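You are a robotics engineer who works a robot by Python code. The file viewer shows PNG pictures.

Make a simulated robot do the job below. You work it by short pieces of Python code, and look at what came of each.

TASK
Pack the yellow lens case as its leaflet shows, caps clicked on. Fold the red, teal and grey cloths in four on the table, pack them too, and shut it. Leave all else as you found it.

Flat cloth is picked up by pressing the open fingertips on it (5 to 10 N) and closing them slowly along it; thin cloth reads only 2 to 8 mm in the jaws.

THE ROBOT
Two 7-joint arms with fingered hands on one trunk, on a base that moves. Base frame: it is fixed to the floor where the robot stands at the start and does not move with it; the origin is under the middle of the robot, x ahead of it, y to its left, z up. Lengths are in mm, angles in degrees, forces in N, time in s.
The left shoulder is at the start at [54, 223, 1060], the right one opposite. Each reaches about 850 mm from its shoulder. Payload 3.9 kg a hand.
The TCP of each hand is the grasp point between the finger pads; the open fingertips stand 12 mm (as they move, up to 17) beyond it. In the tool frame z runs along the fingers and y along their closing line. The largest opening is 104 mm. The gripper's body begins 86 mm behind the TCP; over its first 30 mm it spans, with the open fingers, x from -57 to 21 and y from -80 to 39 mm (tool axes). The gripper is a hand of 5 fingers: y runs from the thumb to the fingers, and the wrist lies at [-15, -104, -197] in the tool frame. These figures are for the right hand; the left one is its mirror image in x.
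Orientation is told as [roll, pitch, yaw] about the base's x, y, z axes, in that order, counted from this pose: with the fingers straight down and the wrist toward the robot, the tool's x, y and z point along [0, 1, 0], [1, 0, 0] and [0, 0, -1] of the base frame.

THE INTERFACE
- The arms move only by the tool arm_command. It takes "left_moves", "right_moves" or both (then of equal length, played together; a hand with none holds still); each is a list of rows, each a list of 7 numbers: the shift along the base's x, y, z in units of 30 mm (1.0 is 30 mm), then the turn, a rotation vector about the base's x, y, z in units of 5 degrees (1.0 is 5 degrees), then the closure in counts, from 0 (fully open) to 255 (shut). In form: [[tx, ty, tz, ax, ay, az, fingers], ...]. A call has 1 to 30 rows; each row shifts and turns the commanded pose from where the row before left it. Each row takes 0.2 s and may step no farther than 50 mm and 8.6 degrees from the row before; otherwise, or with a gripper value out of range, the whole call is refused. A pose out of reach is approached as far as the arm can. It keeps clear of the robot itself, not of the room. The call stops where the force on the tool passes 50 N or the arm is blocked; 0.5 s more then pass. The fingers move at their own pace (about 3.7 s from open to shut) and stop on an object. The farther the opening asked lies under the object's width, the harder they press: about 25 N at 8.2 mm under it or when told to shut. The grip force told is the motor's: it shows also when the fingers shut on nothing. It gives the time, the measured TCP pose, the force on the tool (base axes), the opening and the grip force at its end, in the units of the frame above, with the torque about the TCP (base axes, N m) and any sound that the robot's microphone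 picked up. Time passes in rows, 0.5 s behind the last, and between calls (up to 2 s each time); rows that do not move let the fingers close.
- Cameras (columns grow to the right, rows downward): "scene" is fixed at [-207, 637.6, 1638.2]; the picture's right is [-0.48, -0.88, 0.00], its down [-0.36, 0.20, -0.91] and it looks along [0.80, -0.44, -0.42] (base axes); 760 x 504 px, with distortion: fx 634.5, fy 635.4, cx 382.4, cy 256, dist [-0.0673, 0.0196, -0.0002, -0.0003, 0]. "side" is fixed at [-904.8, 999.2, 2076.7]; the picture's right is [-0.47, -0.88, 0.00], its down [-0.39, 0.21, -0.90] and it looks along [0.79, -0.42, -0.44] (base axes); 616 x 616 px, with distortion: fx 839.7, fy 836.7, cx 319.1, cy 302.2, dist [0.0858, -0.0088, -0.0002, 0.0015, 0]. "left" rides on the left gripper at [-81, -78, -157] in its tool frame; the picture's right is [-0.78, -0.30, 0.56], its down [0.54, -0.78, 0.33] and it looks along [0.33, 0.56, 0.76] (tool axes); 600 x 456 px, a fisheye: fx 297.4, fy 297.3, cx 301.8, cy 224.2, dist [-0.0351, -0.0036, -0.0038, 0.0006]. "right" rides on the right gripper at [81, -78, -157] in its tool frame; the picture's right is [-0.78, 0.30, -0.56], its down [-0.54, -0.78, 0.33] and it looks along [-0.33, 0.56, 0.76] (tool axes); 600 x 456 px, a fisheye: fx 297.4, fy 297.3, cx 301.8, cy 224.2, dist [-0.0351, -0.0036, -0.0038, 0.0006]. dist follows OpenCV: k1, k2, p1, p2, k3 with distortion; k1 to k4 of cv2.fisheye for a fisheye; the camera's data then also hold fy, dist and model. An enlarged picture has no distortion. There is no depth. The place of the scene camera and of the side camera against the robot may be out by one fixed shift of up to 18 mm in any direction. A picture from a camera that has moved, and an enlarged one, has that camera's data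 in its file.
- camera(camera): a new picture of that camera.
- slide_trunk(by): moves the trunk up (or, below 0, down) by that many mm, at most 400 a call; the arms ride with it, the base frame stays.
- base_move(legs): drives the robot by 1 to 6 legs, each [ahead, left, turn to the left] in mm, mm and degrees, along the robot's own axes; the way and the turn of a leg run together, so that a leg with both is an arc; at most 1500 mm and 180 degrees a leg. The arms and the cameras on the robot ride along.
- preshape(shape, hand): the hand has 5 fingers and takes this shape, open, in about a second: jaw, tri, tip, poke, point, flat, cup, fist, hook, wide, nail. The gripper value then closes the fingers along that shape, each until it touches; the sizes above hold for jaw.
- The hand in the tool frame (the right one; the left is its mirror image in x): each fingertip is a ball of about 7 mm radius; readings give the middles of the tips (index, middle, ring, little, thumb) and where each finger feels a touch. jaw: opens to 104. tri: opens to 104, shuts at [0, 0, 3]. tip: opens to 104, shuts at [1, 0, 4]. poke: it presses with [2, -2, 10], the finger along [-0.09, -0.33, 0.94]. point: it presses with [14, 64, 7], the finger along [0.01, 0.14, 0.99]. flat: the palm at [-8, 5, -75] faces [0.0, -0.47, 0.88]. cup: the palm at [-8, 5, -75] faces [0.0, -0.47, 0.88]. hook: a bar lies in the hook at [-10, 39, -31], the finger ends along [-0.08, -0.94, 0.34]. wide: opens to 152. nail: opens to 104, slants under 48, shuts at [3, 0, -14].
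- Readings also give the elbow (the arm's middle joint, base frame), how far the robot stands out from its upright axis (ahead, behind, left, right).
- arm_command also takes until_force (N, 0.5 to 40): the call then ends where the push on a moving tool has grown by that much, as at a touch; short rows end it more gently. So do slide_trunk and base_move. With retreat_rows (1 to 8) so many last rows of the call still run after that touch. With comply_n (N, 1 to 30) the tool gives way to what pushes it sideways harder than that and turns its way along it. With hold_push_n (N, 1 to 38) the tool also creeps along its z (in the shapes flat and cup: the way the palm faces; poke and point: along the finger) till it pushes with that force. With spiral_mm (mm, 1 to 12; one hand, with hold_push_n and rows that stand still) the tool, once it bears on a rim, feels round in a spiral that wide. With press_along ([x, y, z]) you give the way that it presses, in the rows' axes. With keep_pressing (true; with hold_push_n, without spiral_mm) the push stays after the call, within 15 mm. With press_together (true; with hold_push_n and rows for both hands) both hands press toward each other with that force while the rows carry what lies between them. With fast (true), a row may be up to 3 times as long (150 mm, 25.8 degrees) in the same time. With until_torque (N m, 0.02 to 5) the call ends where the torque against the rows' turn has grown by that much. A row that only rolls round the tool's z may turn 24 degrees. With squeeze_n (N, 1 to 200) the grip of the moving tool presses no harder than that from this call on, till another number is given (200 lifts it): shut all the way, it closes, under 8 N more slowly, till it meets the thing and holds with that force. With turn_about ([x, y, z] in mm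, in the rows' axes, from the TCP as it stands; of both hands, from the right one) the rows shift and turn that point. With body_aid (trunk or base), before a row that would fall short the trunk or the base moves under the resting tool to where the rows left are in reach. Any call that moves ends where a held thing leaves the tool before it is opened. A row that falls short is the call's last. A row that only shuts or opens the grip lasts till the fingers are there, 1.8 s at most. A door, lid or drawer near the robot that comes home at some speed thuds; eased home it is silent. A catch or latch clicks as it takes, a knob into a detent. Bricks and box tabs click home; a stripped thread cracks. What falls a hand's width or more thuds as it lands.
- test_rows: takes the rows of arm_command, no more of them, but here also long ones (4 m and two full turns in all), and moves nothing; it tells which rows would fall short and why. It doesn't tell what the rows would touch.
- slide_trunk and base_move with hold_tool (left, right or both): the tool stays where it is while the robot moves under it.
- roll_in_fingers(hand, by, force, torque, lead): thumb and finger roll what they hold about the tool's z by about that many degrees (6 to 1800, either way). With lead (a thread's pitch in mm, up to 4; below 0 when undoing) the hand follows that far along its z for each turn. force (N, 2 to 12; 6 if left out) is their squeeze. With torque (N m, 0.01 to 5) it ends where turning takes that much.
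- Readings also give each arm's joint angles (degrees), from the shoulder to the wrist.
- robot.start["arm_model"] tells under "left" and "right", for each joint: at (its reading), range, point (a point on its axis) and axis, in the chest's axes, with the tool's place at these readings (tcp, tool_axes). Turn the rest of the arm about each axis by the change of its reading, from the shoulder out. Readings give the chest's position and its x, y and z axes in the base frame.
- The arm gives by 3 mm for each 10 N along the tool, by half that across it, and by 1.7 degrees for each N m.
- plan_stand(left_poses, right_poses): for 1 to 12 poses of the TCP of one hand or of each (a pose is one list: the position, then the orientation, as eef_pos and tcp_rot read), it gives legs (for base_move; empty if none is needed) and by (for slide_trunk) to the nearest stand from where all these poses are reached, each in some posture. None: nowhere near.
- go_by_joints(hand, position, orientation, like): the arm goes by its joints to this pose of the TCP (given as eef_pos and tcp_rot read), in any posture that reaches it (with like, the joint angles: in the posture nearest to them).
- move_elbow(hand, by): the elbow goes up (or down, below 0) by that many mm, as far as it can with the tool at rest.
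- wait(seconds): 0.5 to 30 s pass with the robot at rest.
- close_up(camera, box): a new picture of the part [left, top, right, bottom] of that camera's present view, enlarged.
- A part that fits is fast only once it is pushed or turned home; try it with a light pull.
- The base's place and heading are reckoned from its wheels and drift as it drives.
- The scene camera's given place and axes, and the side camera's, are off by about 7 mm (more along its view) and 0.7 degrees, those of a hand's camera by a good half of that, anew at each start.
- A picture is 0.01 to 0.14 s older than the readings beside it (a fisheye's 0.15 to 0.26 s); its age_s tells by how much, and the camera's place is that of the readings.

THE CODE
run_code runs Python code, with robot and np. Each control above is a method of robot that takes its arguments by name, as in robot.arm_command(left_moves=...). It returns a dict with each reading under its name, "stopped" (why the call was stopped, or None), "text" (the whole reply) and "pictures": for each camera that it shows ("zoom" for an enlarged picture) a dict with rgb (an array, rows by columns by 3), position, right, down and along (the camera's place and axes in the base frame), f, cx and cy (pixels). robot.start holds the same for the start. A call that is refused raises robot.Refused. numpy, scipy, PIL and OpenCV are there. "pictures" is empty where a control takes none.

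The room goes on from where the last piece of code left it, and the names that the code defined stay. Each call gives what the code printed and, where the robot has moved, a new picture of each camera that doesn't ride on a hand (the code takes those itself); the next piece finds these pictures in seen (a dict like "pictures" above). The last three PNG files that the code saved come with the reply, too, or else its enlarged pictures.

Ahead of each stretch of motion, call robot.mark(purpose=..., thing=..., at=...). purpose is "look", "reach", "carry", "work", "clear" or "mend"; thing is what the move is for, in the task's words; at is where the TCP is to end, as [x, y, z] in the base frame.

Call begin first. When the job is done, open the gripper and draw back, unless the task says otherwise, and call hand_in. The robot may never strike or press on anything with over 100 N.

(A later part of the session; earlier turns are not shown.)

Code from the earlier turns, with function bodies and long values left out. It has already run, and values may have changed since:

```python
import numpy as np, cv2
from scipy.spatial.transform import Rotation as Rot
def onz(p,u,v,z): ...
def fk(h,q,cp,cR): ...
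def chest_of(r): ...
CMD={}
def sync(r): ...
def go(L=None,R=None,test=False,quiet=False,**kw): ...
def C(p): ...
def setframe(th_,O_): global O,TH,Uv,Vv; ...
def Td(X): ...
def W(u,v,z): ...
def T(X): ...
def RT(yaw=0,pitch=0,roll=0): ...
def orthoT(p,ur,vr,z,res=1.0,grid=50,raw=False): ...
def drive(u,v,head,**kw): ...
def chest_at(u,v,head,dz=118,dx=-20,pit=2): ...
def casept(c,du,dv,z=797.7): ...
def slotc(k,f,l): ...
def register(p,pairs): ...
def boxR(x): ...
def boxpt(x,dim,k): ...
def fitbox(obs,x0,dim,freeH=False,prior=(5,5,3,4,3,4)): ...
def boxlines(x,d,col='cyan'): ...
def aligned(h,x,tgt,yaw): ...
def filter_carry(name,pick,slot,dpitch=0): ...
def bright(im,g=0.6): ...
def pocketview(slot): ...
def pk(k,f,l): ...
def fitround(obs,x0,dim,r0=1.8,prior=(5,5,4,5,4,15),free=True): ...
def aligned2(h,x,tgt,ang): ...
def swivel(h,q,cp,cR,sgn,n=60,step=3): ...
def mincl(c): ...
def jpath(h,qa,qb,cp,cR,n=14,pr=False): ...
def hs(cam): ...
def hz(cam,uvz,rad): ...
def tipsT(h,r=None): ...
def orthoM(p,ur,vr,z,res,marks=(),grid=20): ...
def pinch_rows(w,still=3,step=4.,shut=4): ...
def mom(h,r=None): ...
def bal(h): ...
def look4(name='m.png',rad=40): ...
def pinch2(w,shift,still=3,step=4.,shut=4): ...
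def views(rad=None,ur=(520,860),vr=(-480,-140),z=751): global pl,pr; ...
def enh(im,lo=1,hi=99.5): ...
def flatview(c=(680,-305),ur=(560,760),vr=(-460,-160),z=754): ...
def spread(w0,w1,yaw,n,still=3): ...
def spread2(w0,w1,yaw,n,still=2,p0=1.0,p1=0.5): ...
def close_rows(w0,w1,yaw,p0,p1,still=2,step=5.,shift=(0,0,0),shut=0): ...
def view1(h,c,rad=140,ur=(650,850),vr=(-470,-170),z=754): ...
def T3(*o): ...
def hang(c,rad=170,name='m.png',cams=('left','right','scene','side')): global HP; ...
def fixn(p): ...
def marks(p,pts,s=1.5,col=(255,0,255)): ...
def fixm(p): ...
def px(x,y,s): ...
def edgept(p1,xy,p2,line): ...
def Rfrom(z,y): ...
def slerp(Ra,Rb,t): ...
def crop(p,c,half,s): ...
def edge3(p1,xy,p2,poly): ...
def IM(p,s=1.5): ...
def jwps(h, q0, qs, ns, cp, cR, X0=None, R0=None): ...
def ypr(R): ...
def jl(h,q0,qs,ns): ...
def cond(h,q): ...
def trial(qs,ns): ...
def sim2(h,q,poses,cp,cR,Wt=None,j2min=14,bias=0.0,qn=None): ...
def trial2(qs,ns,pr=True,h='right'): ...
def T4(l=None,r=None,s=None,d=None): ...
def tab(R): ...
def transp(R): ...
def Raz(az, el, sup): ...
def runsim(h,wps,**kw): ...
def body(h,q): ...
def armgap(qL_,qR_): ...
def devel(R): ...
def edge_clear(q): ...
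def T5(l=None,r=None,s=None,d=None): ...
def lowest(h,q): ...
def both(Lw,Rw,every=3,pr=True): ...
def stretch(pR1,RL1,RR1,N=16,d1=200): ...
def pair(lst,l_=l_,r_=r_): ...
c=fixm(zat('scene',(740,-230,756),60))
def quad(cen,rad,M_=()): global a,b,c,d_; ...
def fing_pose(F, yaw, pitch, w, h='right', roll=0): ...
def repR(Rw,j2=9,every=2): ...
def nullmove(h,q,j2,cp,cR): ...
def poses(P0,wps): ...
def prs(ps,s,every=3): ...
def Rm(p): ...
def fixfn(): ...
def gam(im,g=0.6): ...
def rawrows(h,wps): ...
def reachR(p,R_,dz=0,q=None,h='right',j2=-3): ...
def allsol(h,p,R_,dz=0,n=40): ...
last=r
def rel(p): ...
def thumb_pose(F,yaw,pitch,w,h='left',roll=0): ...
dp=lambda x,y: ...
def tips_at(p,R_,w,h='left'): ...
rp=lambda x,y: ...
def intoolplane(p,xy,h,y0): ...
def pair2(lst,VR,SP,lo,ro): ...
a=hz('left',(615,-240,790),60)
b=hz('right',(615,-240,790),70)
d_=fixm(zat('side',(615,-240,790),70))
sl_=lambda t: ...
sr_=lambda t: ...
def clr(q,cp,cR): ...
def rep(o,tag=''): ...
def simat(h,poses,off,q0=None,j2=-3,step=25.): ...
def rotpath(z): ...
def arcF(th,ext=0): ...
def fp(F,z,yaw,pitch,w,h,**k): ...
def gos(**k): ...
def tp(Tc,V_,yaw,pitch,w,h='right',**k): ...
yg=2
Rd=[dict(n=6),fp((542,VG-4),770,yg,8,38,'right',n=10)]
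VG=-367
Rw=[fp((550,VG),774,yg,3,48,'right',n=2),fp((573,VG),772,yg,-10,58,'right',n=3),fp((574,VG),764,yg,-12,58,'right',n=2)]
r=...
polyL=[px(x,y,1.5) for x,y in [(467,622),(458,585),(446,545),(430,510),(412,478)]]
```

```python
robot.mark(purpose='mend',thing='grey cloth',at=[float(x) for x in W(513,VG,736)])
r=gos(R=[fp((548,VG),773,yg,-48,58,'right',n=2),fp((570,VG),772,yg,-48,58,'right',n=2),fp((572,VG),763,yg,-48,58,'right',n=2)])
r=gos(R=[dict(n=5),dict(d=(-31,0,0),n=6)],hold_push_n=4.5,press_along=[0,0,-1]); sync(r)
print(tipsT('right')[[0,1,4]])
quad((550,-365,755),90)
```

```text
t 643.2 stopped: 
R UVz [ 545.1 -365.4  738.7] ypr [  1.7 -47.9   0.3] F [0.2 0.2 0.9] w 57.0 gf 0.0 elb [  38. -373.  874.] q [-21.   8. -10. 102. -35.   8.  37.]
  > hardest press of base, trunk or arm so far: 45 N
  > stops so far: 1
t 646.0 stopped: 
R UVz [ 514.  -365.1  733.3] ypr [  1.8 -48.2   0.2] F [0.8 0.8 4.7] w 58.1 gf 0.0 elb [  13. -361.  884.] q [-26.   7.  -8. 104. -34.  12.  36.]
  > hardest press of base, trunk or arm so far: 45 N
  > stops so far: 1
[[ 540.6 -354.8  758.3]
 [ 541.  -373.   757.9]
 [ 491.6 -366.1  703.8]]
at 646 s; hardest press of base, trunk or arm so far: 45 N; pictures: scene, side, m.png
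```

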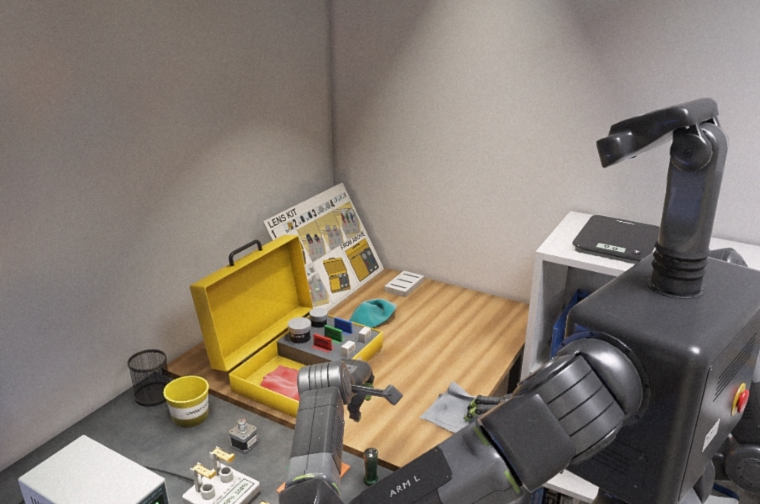

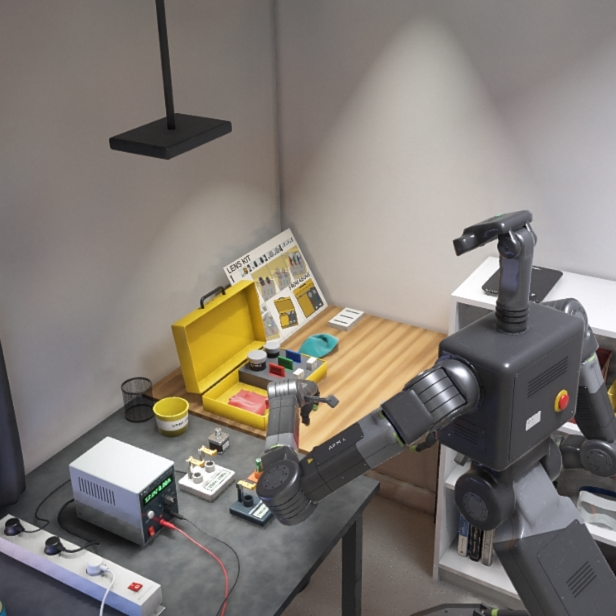

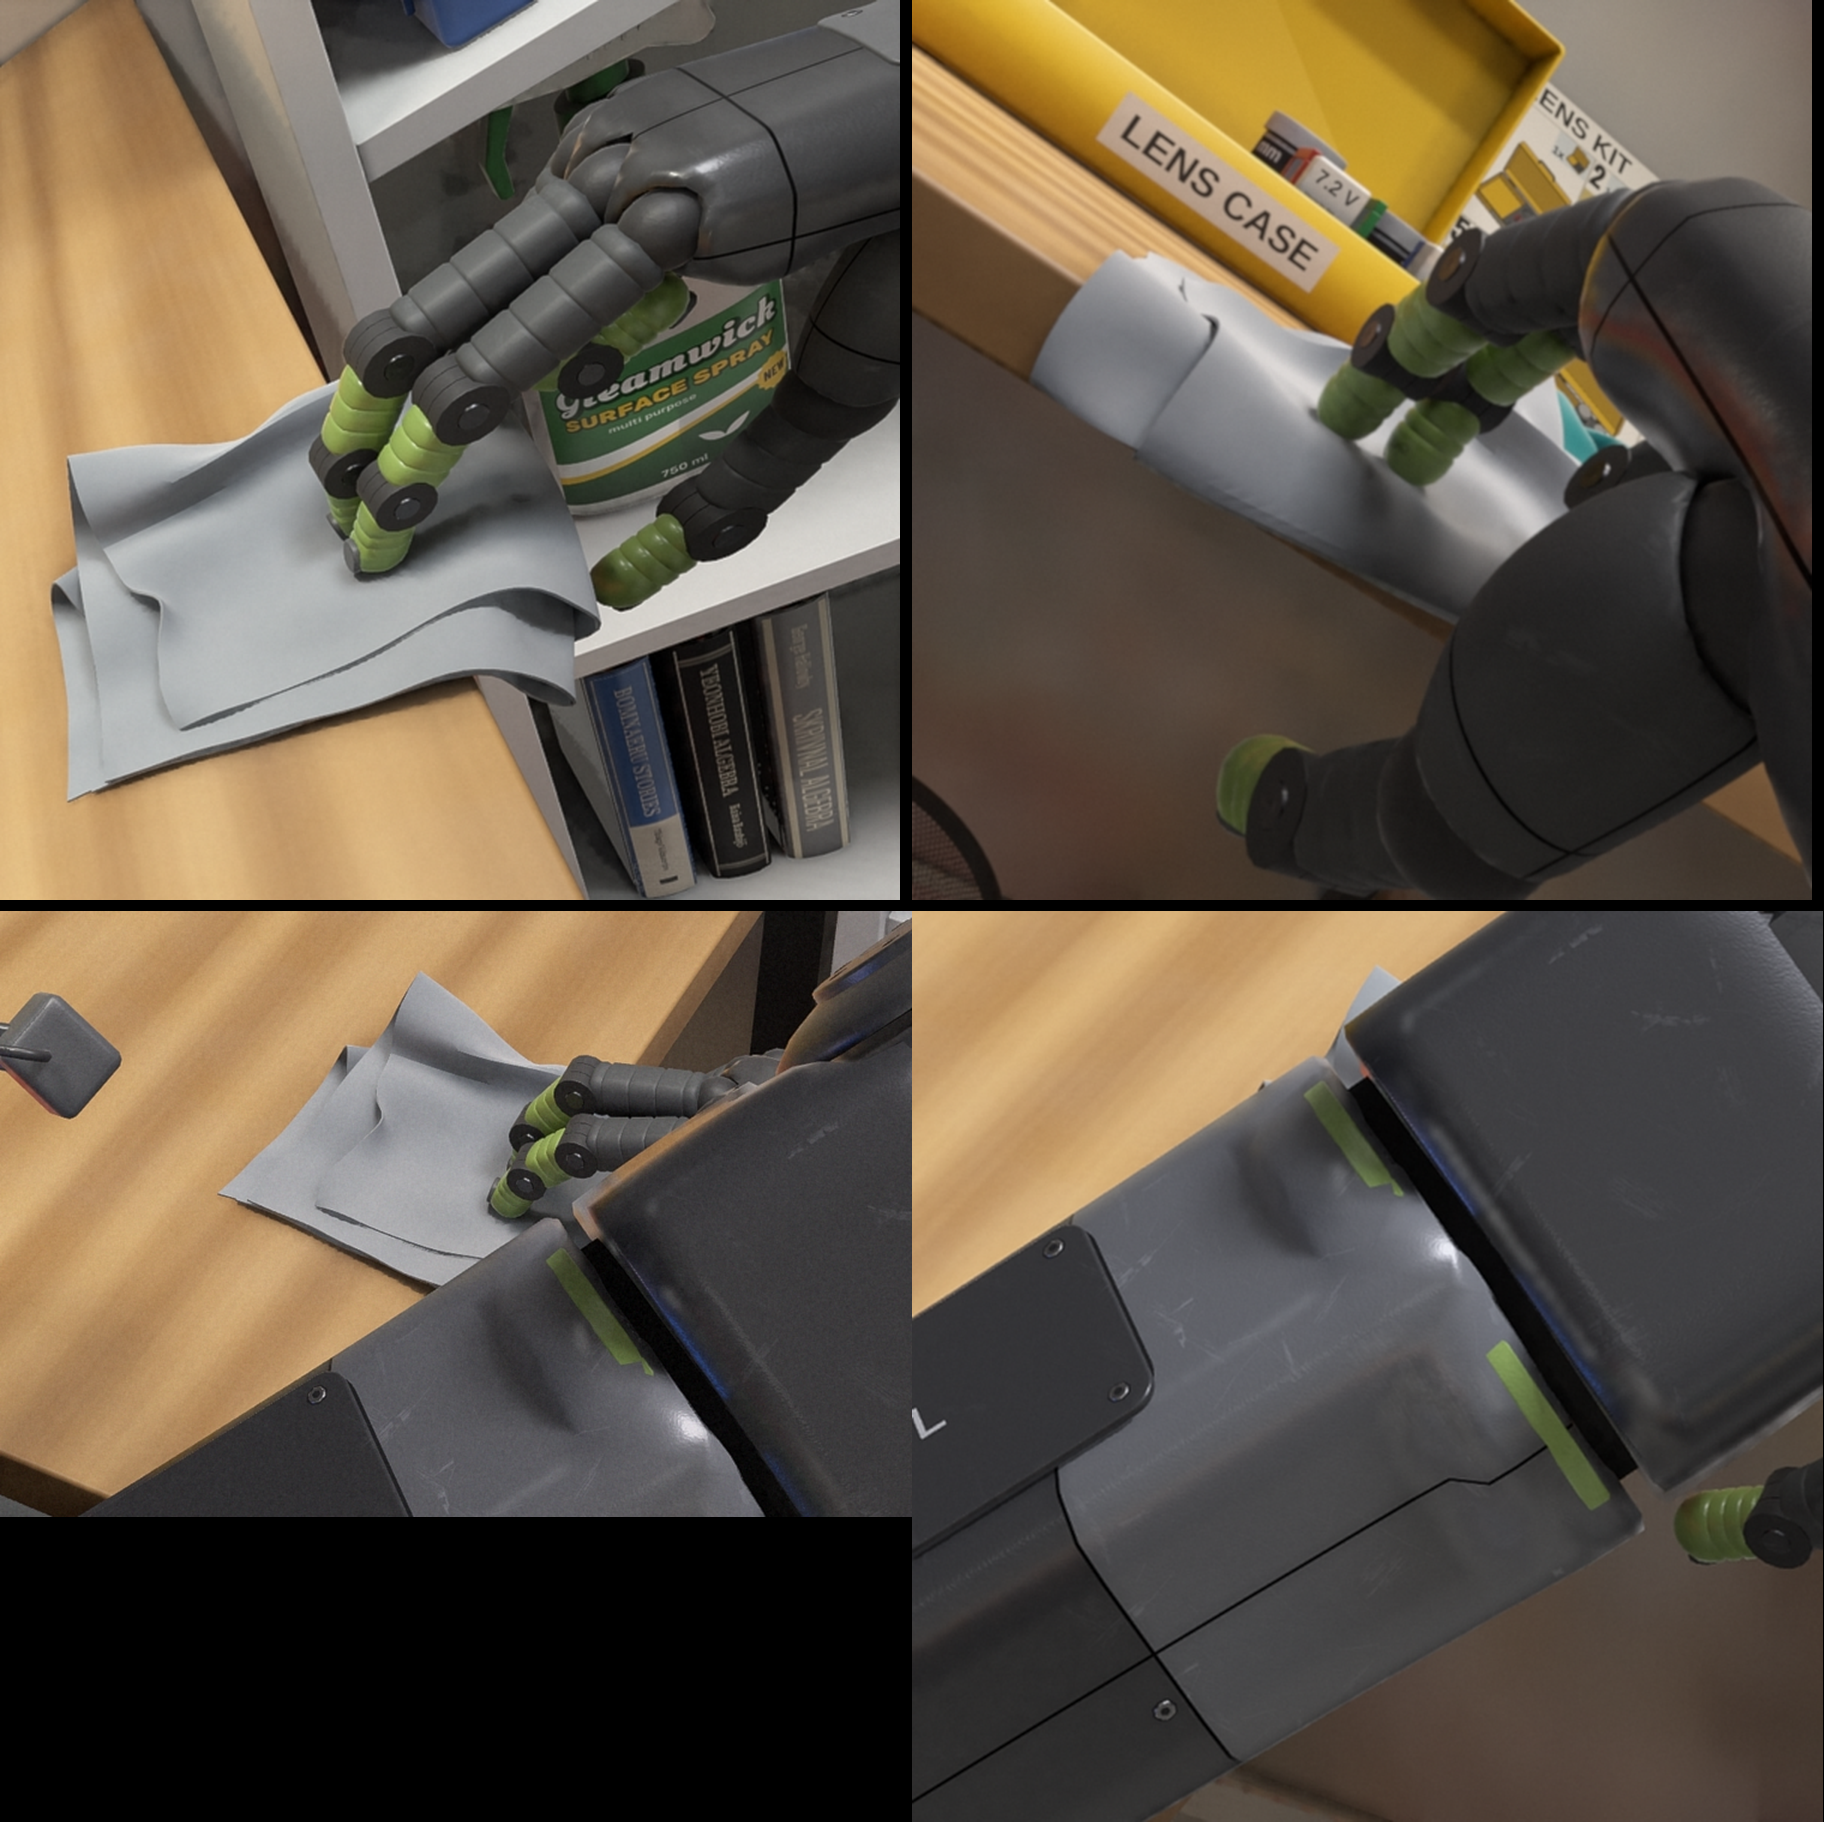

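```python
Rc=[fp((540,VG+3),761,yg,-48,34,'right',n=5),fp((537,VG+3),762,yg,-48,16,'right',n=4),fp((533,VG+3),763,yg,-48,3,'right',n=4)]
Rc[-1]['g']=255
robot.mark(purpose='work',thing='grey cloth',at=[float(x) for x in W(*Rc[-1]['p'])])
r=gos(R=Rc+[dict(n=1,g=255)],squeeze_n=10)
print(tipsT('right')[[0,1,4]],last['right_fingertips'])
quad((550,-365,755),90)
```

```text
t 649.4 stopped: 
R UVz [ 524.3 -362.7  758.1] ypr [  2.7 -48.   -0.3] F [0.4 0.2 3. ] w 8.8 gf 9.8 elb [  14. -379.  884.] q [-25.  10. -11. 109. -34.   6.  37.]
  > hardest press of base, trunk or arm so far: 45 N
  > stops so far: 1
[[ 531.6 -354.   762.8]
 [ 532.2 -371.3  761.5]
 [ 520.4 -361.8  751.5]] [[8.4, 8.6, 2.5], [-8.9, 7.5, 3.3], [-25.0, -5.7, -65.2], [-37.1, -6.4, -70.4], [1.1, -7.5, 1.5]]
at 650 s; hardest press of base, trunk or arm so far: 45 N; pictures: scene, side, m.png
```

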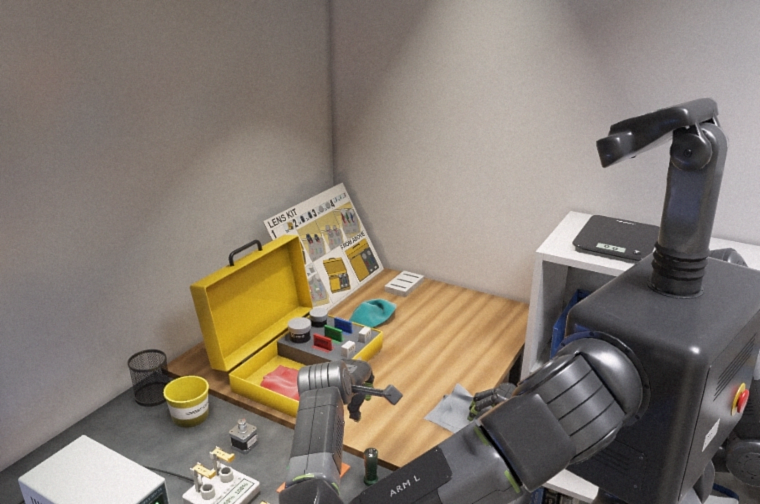

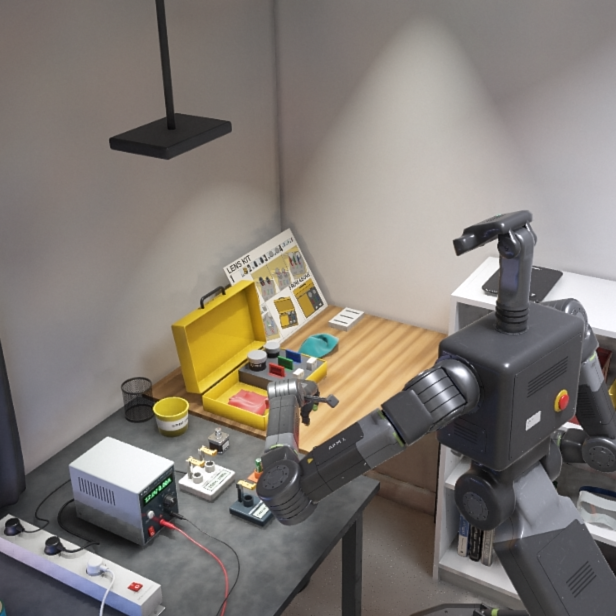

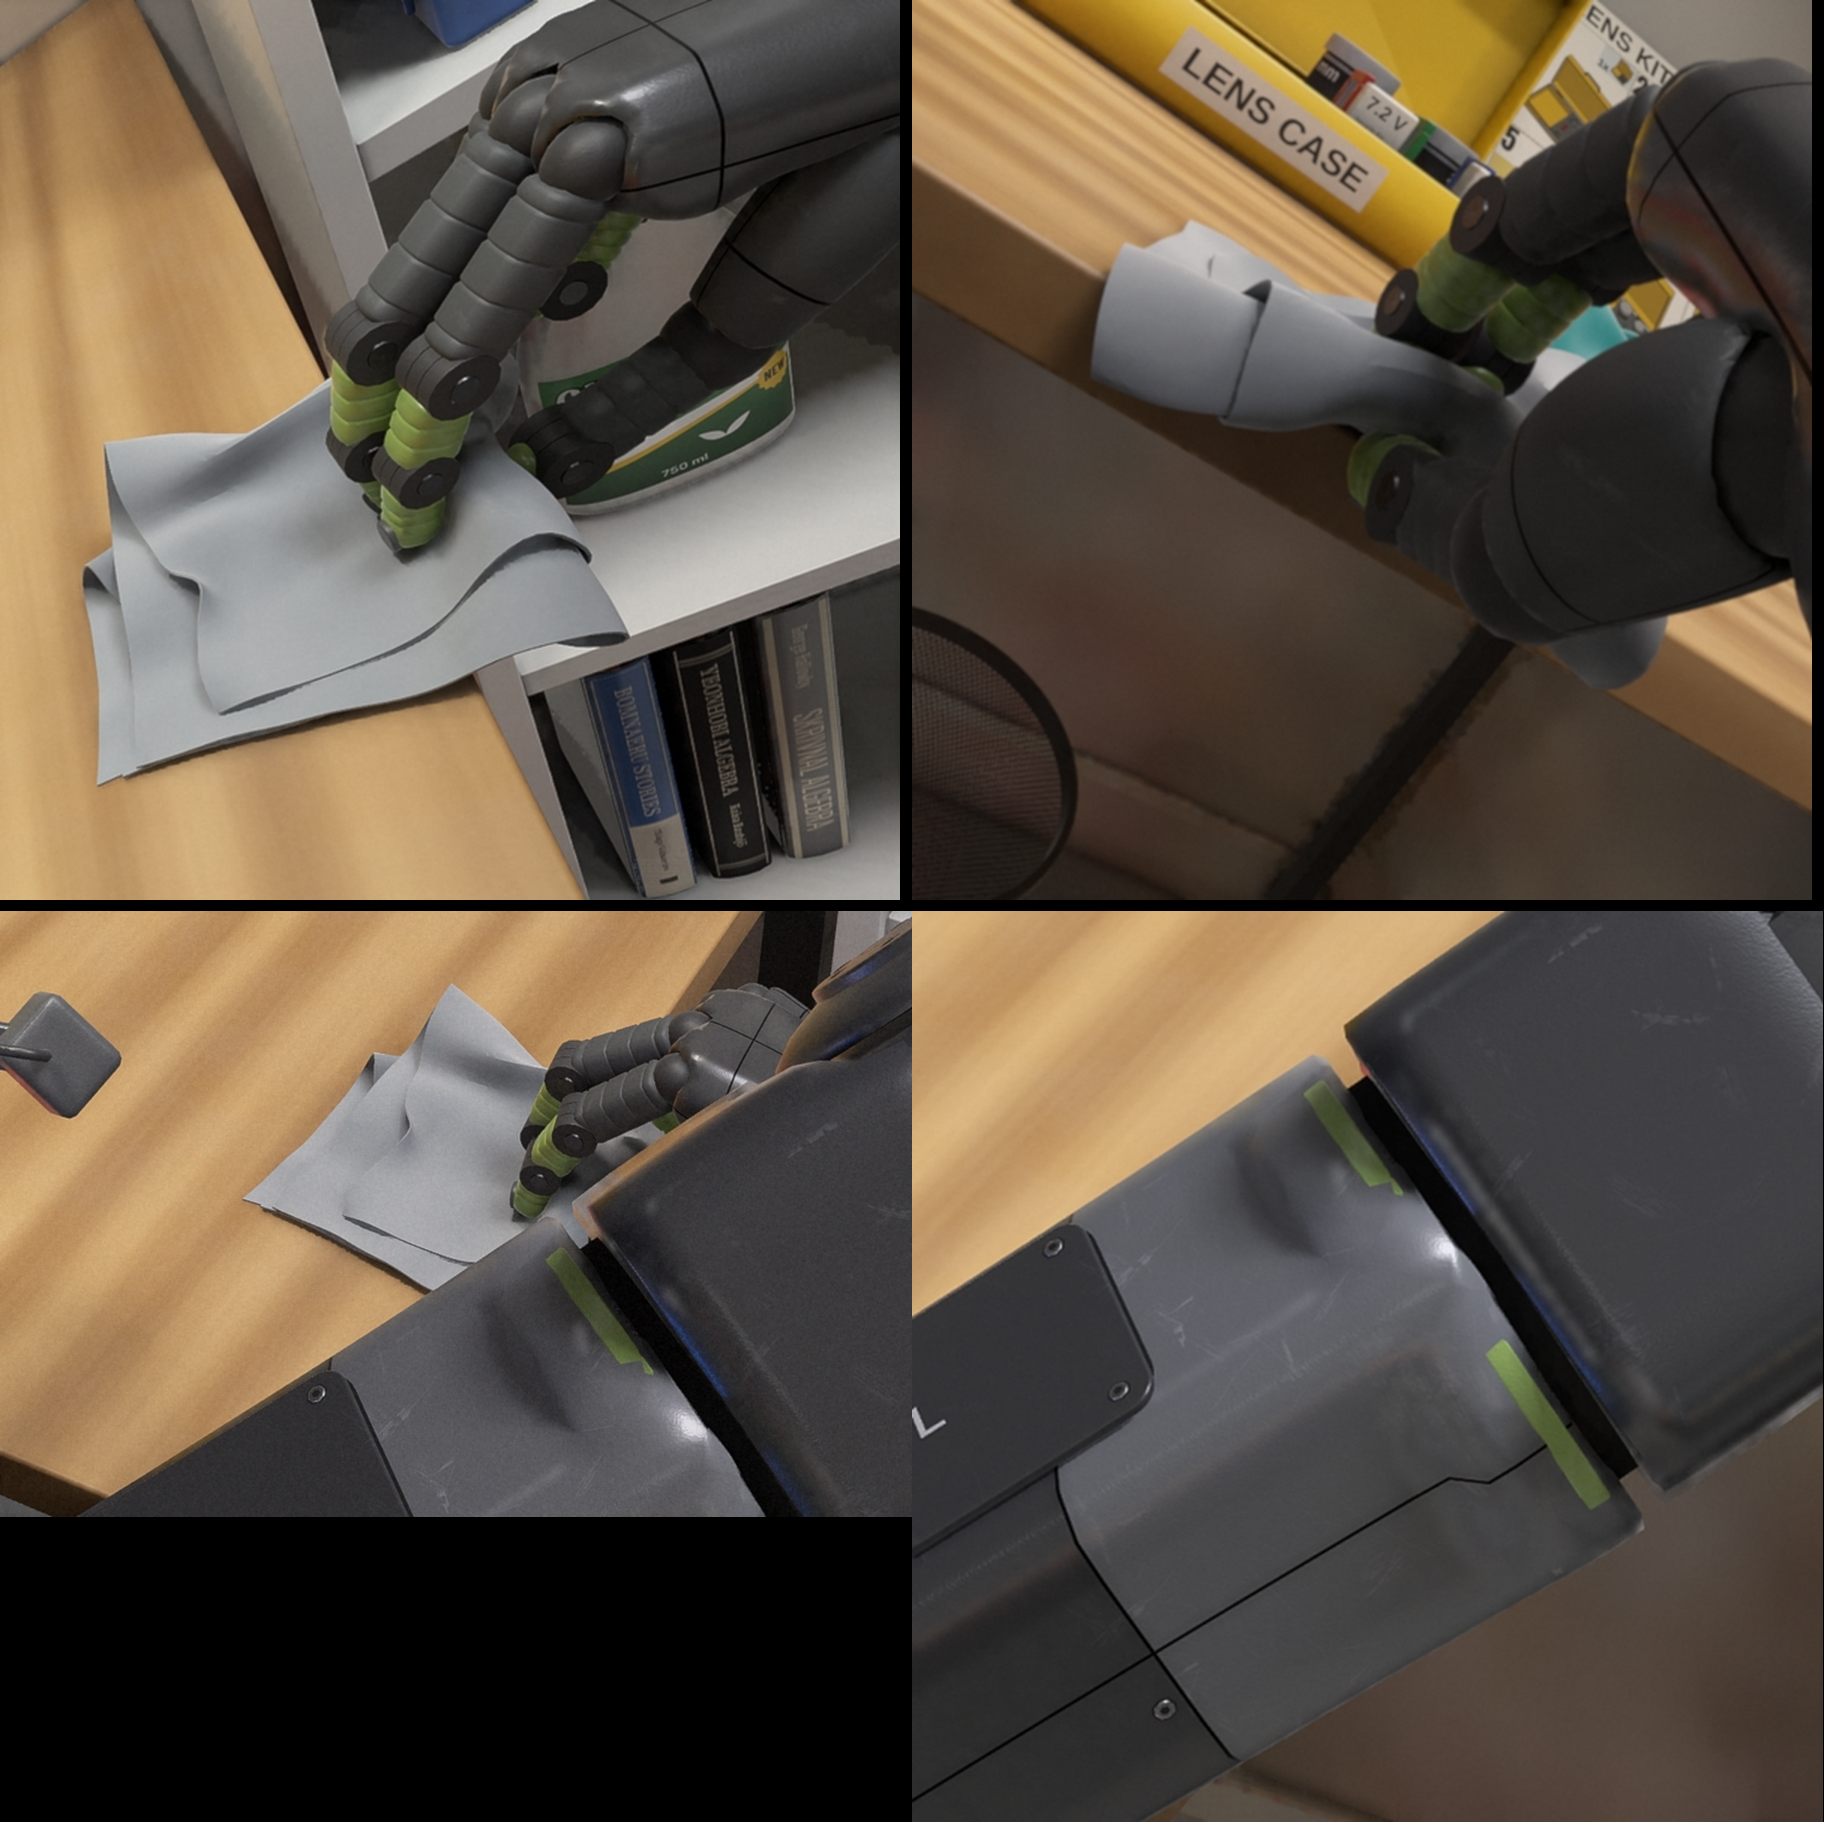

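```python
def standchest(u,v,head):
    cp,cR=chest_of(last); x,y,hd=last['robot x, y, heading']
    Rz=Rot.from_euler('z',head+TH-hd,degrees=True).as_matrix(); b0=np.array([x,y,0.]); b1=W(u,v,0)
    return b1+Rz@(cp-b0),Rz@cR
def simst(h,poses,st,q0=None,j2=-3,step=25.,dz=0):
    cp,cR=standchest(*st); cp=cp+np.array([0,0,dz])
    q=np.array(last[h+'_joint angles']) if q0 is None else q0
    X0,Ra,_,_=fk(h,q,cp,cR); out=[]; print('start',T(X0).round())
    for p_,Rb in poses:
        X1=W(*p_); n=int(max(2,np.linalg.norm(X1-X0)/step,np.degrees(Rot.from_matrix(Rb@Ra.T).magnitude())/6))
        s=sim2(h,q,[(X0+(X1-X0)*i/n,slerp(Ra,Rb,i/n)) for i in range(1,n+1)],cp,cR,j2min=j2)
        q=s[-1][0]; X0,Ra=X1,Rb
        cl=min(clr(x[0],cp,cR) for x in s) if h=='right' else 0
        out.append((q,s[-1][1],max(x[2] for x in s),cl))
    return out
Rw=[dict(p=(545,-368,820),R=RT(2,-46,0),n=4),dict(p=(600,-385,900),R=RT(-4,-42,0),n=5)]
s=repR(Rw,j2=-3,every=3); q1=s[-1][0]
Pp=[((800,-262,915),RT(5,-40,0)),((985,-256,900),RT(5,-35,0)),((995,-256,855),RT(5,-35,0)),((925,-256,795),RT(5,-25,0)),((900,-280,880),RT(5,-30,0)),((880,-560,870),RT(-10,-42,0)),((925,-600,775),RT(-10,-42,0))]
for st in [(215,-150,0),(215,-150,5),(225,-160,8)]:
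    print(st); rep(simst('right',Pp,st,q0=q1,j2=-20))
```

```text
2 [ 540 -366  805] q [-21  18 -17 117 -31  -9  40] elb [  25 -426  884] shelf 149 err 0.00 gap 228
5 [ 567 -375  852] q [-13  23 -22 124 -24 -25  40] elb [  63 -465  881] shelf 110 err 0.00 gap 212
8 [ 600 -385  900] q [ -1  24 -25 127 -17 -42  37] elb [ 121 -484  877] shelf 91 err 0.00 gap 207
(215, -150, 0)
start [ 669. -280.  900.]
    [ 22  13 -27 105 -15 -47  35] elb [ 354 -439  885] err 0.00 shelf 87
    [ 54   3 -29  47  -6 -27  32] elb [ 499 -378  994] err 0.00 shelf 141
    [ 57  -2 -25  31 -16 -15  38] elb [ 507 -354 1008] err 0.00 shelf 206
    [ 45   4 -30  52  -5 -31  31] elb [ 463 -386  951] err 0.00 shelf 189
    [ 40  12 -29  76  -1 -43  29] elb [ 441 -430  937] err 0.00 shelf 145
    [ 27  31 -12  74  -2 -20  35] elb [ 368 -537  933] err 0.00 shelf 38
    [ 45  22 -12  26  -7  11  32] elb [ 451 -494  971] err 0.00 shelf 46
(215, -150, 5)
start [ 679. -240.  900.]
    [ 18  16 -23 109 -16 -49  36] elb [ 360 -446  882] err 0.00 shelf 91
    [ 50   9 -26  56  -6 -31  32] elb [ 504 -389  975] err 0.00 shelf 134
    [ 51   5 -24  44 -13 -21  36] elb [ 507 -370  979] err 0.00 shelf 194
    [ 40   9 -27  60  -5 -35  32] elb [ 466 -396  937] err 0.00 shelf 179
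    [ 36  17 -25  82  -1 -45  31] elb [ 447 -438  928] err 0.00 shelf 137
    [ 20  35  -6  79  -3 -22  38] elb [ 368 -545  930] err 0.00 shelf 30
    [36 28 -7 38 -8  5 35] elb [ 439 -504  949] err 0.00 shelf 38
(225, -160, 8)
start [ 693. -226.  900.]
    [ 14  17 -21 113 -19 -51  37] elb [ 368 -453  876] err 0.00 shelf 84
    [ 45  11 -23  64  -8 -35  33] elb [ 510 -401  959] err 0.00 shelf 127
    [ 46   8 -22  53 -14 -26  37] elb [ 511 -385  959] err 0.00 shelf 181
    [ 36  11 -24  67  -7 -38  34] elb [ 471 -408  923] err 0.00 shelf 167
    [ 32  18 -22  87  -3 -48  32] elb [ 454 -447  918] err 0.00 shelf 128
    [ 14  35   0  85  -5 -24  40] elb [ 369 -556  923] err 0.00 shelf 19
    [ 27  29  -1  49 -11   1  38] elb [ 430 -517  929] err 0.00 shelf 27
at 650 s; hardest press of base, trunk or arm so far: 45 N; pictures: none, as the robot has not moved
```

```python
robot.mark(purpose='carry',thing='grey cloth',at=[float(x) for x in W(925,-256,795)])
r=gos(R=Rw)
r=drive(218,-135,4)
quad((800,-260,830),220)
```

```text
t 651.9 stopped: 
R UVz [ 599.8 -385.5  897.8] ypr [ -3.6 -41.9  -0. ] F [0.1 0.3 1.3] w 7.3 gf 10.4 elb [ 121. -488.  879.] q [ -1.  25. -25. 128. -17. -42.  37.]
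  > hardest press of base, trunk or arm so far: 45 N
  > stops so far: 1
t 653.8 stopped: 
L UVz [666.2  26.  887.9] ypr [-53.4 -17.5   0.3] F [ 1.2  0.9 -0.2] w 32.9 gf 0.0 elb [ 345.  348. 1020.] q [ 40.  52. -48. 110.  75. -44. -18.]
R UVz [ 680.2 -233.2  898.2] ypr [ 15.2 -42.   -0. ] F [-0.1  0.6  0.8] w 7.3 gf 10.0 elb [ 259. -485.  879.] q [ -1.  25. -25. 128. -17. -42.  37.]
  > hardest press of base, trunk or arm so far: 45 N
  > stops so far: 1
base [ 213.7 -131.9] 3.700000000000003
at 654 s; hardest press of base, trunk or arm so far: 45 N; pictures: scene, side, m.png
```

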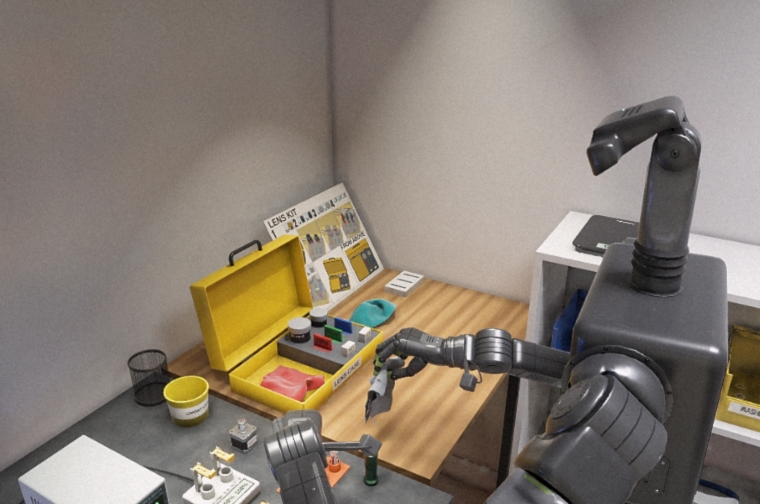

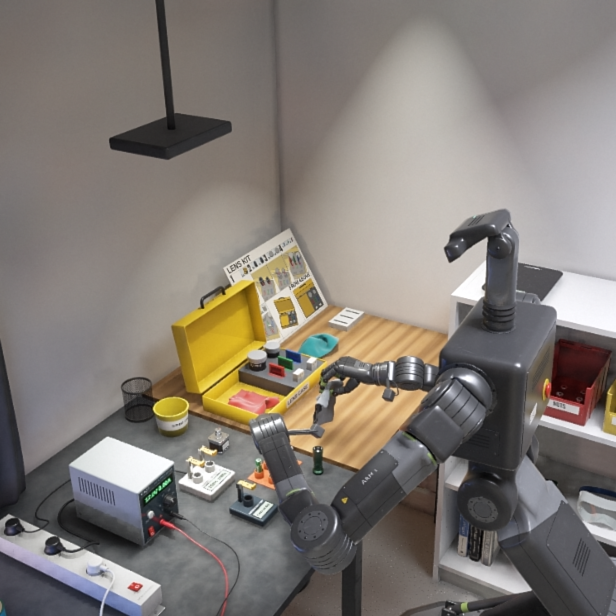

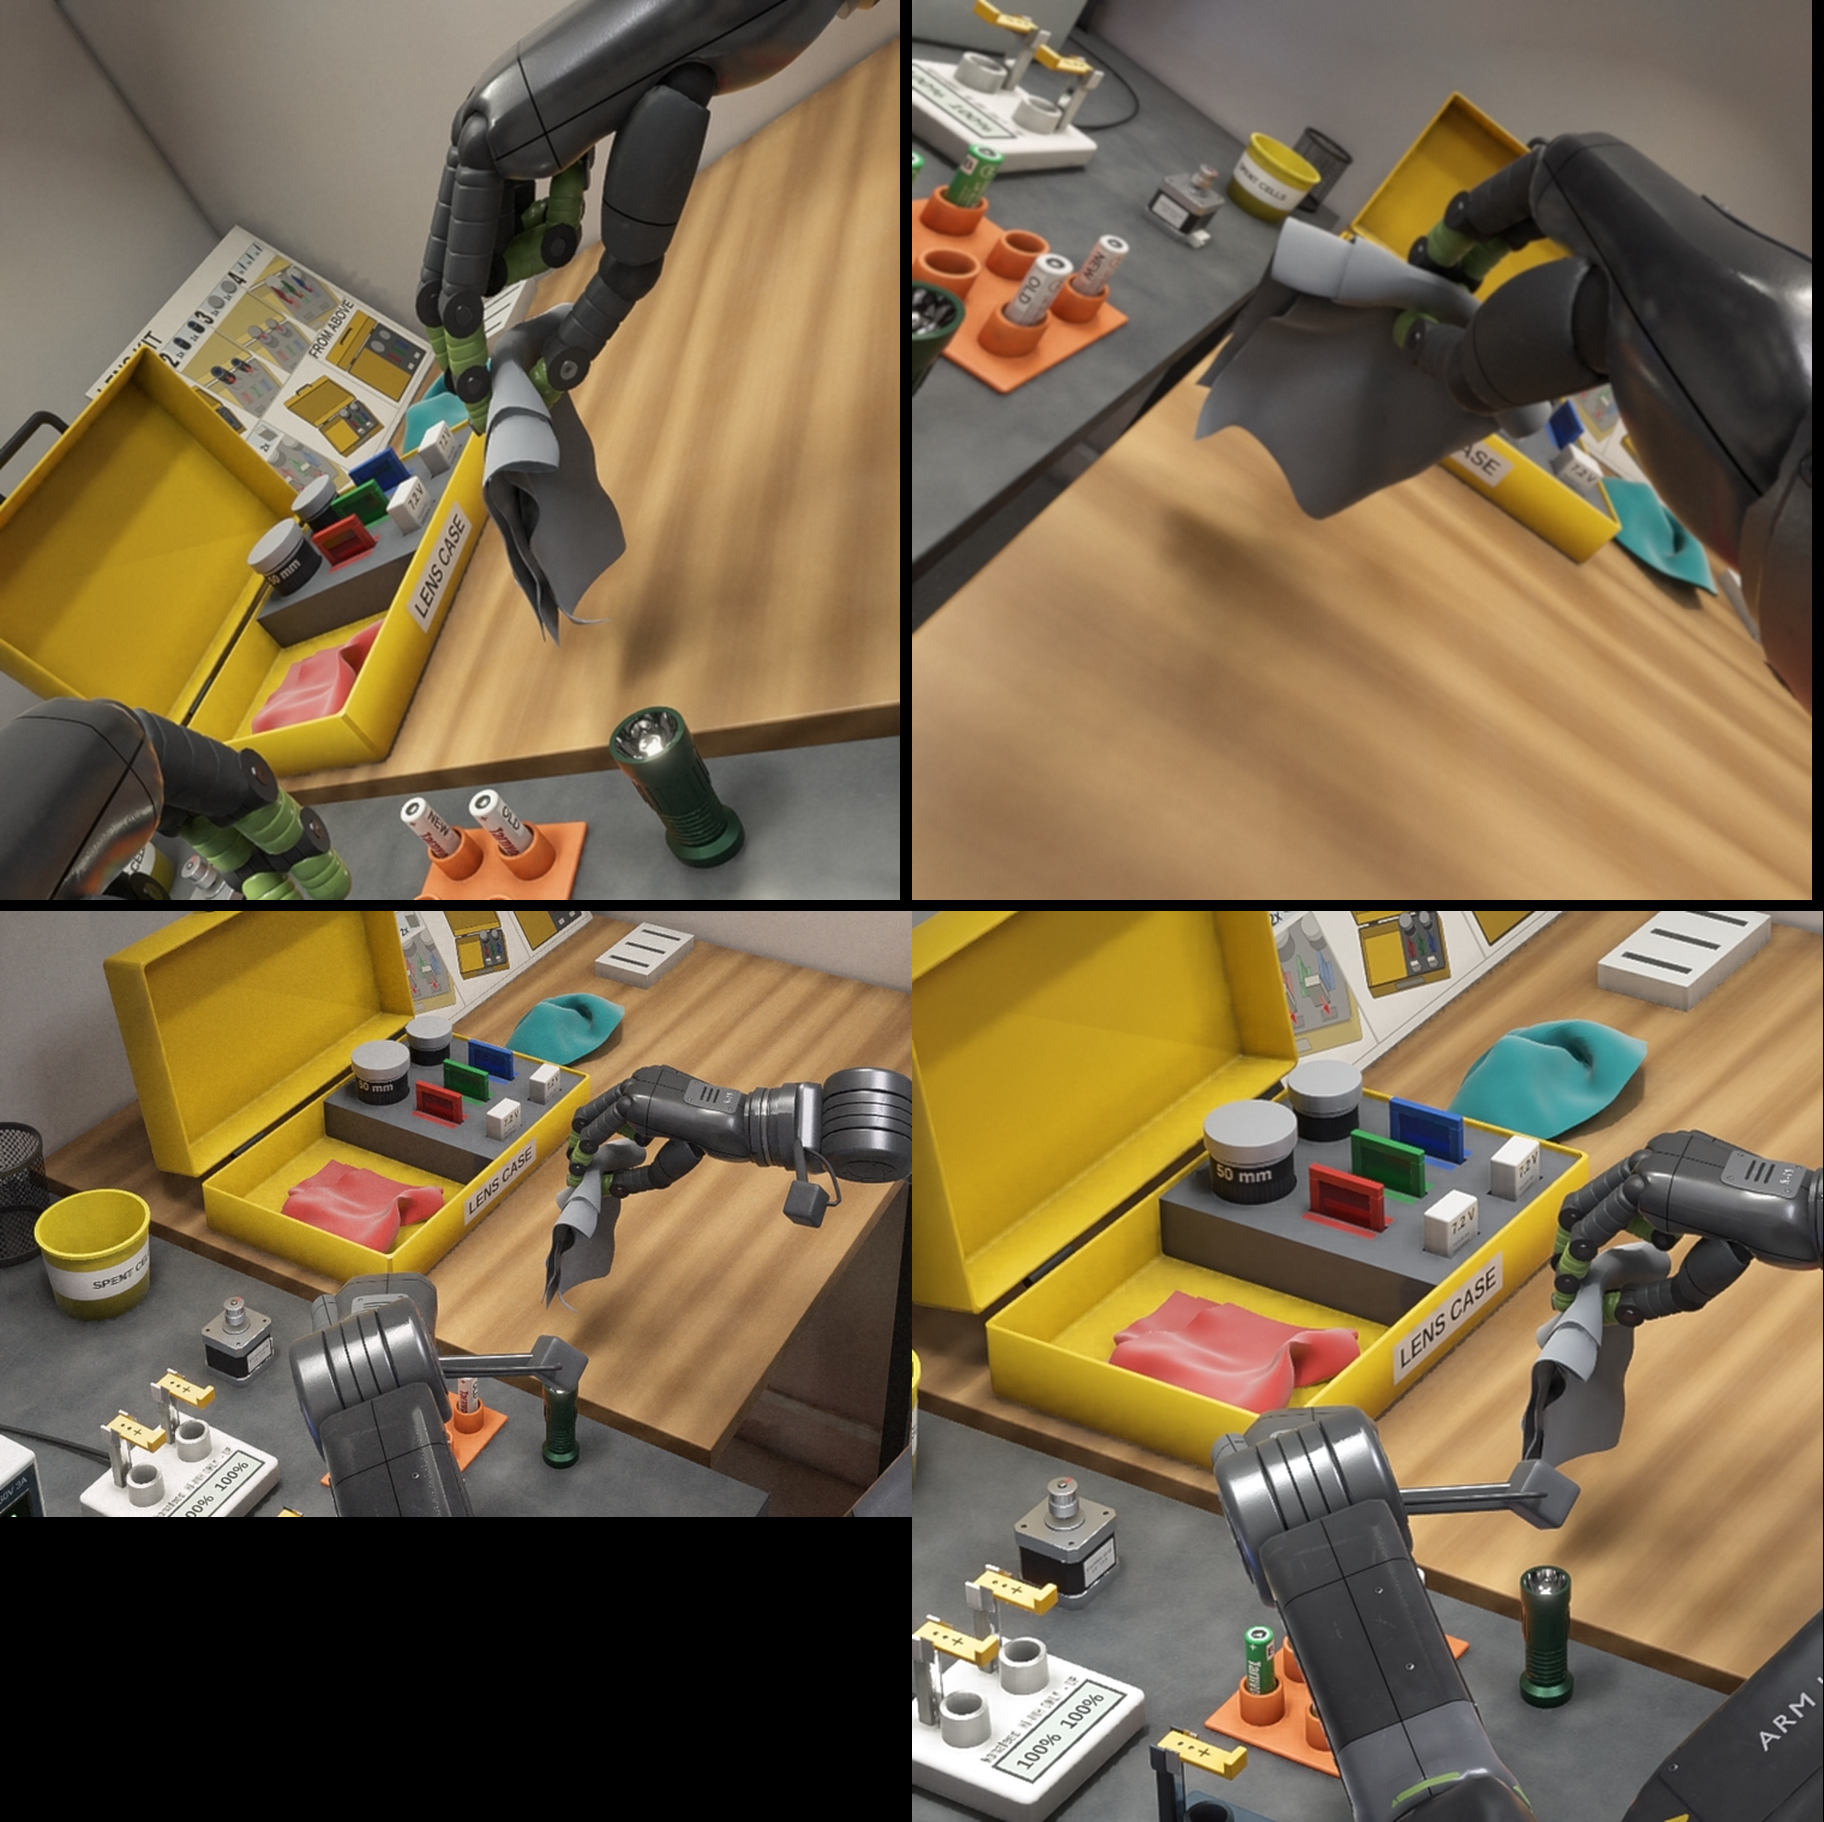

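```python
print('tip inner',T5(l=(558,644),s=(548,1308)),'curl',T5(l=(608,622),r=(1196,440),s=(577,1310)))
print('mid low',T5(l=(626,546),r=(1318,519),s=(611,1274)))
print('spine left',T5(l=(497,472),r=(1281,220),s=(555,1222)))
print('case FL top (left cam on z800)',T(onz(a,*px(347,712,1.5),800)),'FL bottom',T(onz(a,*px(385,759,1.5),750)))
print('case FR bottom (right cam)',T(onz(b,*px(1582-912,561,1.5),750)),'FR top',T(onz(b,*px(1620-912,527,1.5),800)))
print('scene FL top',T(onz(c,*px(393,1257-912,1.2),800)),'scene FR top',T(onz(c,*px(591,1076-912,1.2),800)))
print('torch top',T(onz(a,*px(647,738,1.5),818)),T(onz(c,*px(560,1385-912,1.2),818)),T(onz(d_,*px(1545-912,1581-912,1.48),818)))
print(tipsT('right'))
```

```text
tip inner (array([ 677.5, -167.6,  818.1]), [2.7, 2.7]) curl (array([ 666. , -192. ,  804.3]), [2.3, 1.3, 2.8])
mid low (array([ 671.1, -253.1,  799.2]), [2.1, 3.1, 4.3])
spine left (array([ 667.3, -168.8,  902.3]), [1.6, 0.4, 1.7])
case FL top (left cam on z800) [ 834.4 -175.3  800. ] FL bottom [ 841.1 -177.   750. ]
case FR bottom (right cam) [ 850.5 -513.3  750. ] FR top [ 842.9 -507.5  800. ]
scene FL top [ 830.2 -174.2  800. ] scene FR top [ 836.7 -505.3  800. ]
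torch top [ 628.7 -101.8  818. ] [ 622.7 -102.   818. ] [ 625.2 -103.5  818. ]
[[ 686.  -223.7  901.9]
 [ 690.2 -240.1  900.5]
 [ 640.6 -269.5  943.4]
 [ 639.2 -282.1  947.1]
 [ 675.5 -233.4  892.1]]
at 654 s; hardest press of base, trunk or arm so far: 45 N; pictures: none, as the robot has not moved
```

```python
Rw=[dict(p=(790,-250,922),R=RT(10,-42,0),n=4),dict(p=(920,-259,922),R=RT(5,-40,0),n=4),dict(p=(1003,-261,900),R=RT(3,-38,0),n=4),dict(p=(1008,-261,862),R=RT(3,-38,0),n=3),dict(p=(975,-261,852),R=RT(3,-38,0),n=4)]
Rw2=[dict(p=(950,-261,830),R=RT(3,-35,0),n=3),dict(p=(932,-261,808),R=RT(3,-30,0),n=3),dict(p=(922,-261,795),R=RT(3,-27,0),n=3)]
_=repR(Rw+Rw2,j2=-20,every=3)
t=go(R=Rw+Rw2,test=True)
```

```text
2 [ 763 -246  916] q [ 13  23 -24 116 -12 -44  36] elb [ 332 -469  884] shelf 106 err 0.00 gap 202
5 [ 855 -254  922] q [ 27  18 -25  98  -9 -42  35] elb [ 403 -441  904] shelf 134 err 0.00 gap 191
8 [ 941 -259  916] q [ 40  13 -25  75 -10 -35  35] elb [ 464 -406  938] shelf 169 err 0.00 gap 211
11 [1003 -261  900] q [ 51   7 -25  50 -12 -25  37] elb [ 509 -370  982] shelf 205 err 0.00 gap 240
14 [1008 -261  862] q [ 52   4 -21  40 -22 -17  41] elb [ 511 -353  985] shelf 222 err 0.00 gap 235
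17 [ 983 -261  854] q [ 46   6 -22  51 -20 -21  40] elb [ 488 -366  957] shelf 209 err 0.00 gap 219
20 [ 958 -261  837] q [ 41   8 -23  58 -17 -25  39] elb [ 470 -377  939] shelf 198 err 0.00 gap 205
23 [ 938 -261  815] q [ 39   9 -25  61 -13 -30  37] elb [ 460 -385  932] shelf 190 err 0.00 gap 198
26 [ 925 -261  799] q [ 38  10 -26  62  -9 -33  36] elb [ 457 -389  929] shelf 186 err 0.00 gap 194
27 [ 922 -261  795] q [ 38  10 -26  62  -8 -34  35] elb [ 456 -390  929] shelf 185 err 0.00 gap 193
28 rows: every row is in reach
right fingertips at the last pose, as now bent (base frame): [[928.0, 266.0, 796.0], [937.0, 251.0, 796.0], [912.0, 214.0, 852.0], [916.0, 202.0, 856.0], [919.0, 251.0, 791.0]]
at 654 s; hardest press of base, trunk or arm so far: 45 N; pictures: scene, side
```

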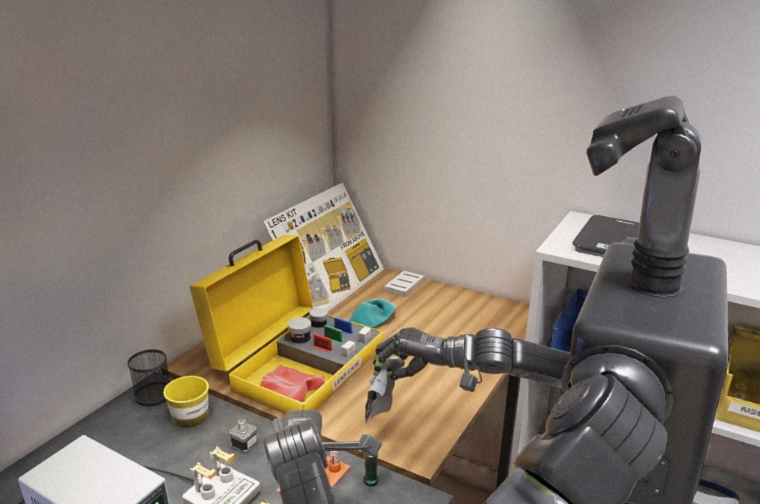

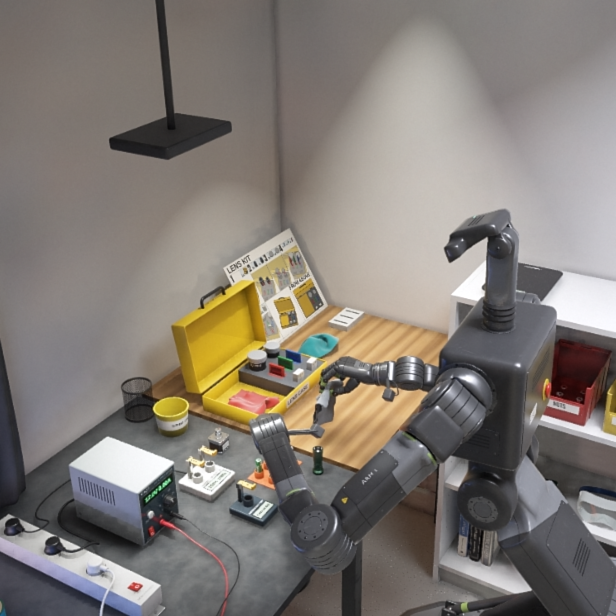

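```python
r=gos(R=Rw)
quad((970,-260,800),110)
```

```text
t 658.1 stopped: 
R UVz [ 976.2 -260.9  851.6] ypr [  3.  -38.1  -0.1] F [0.1 0.4 0.7] w 7.3 gf 9.9 elb [ 481. -372.  948.] q [ 43.   7. -22.  55. -20. -23.  41.]
  > hardest press of base, trunk or arm so far: 45 N
  > stops so far: 1
at 659 s; hardest press of base, trunk or arm so far: 45 N; pictures: scene, side, m.png
```

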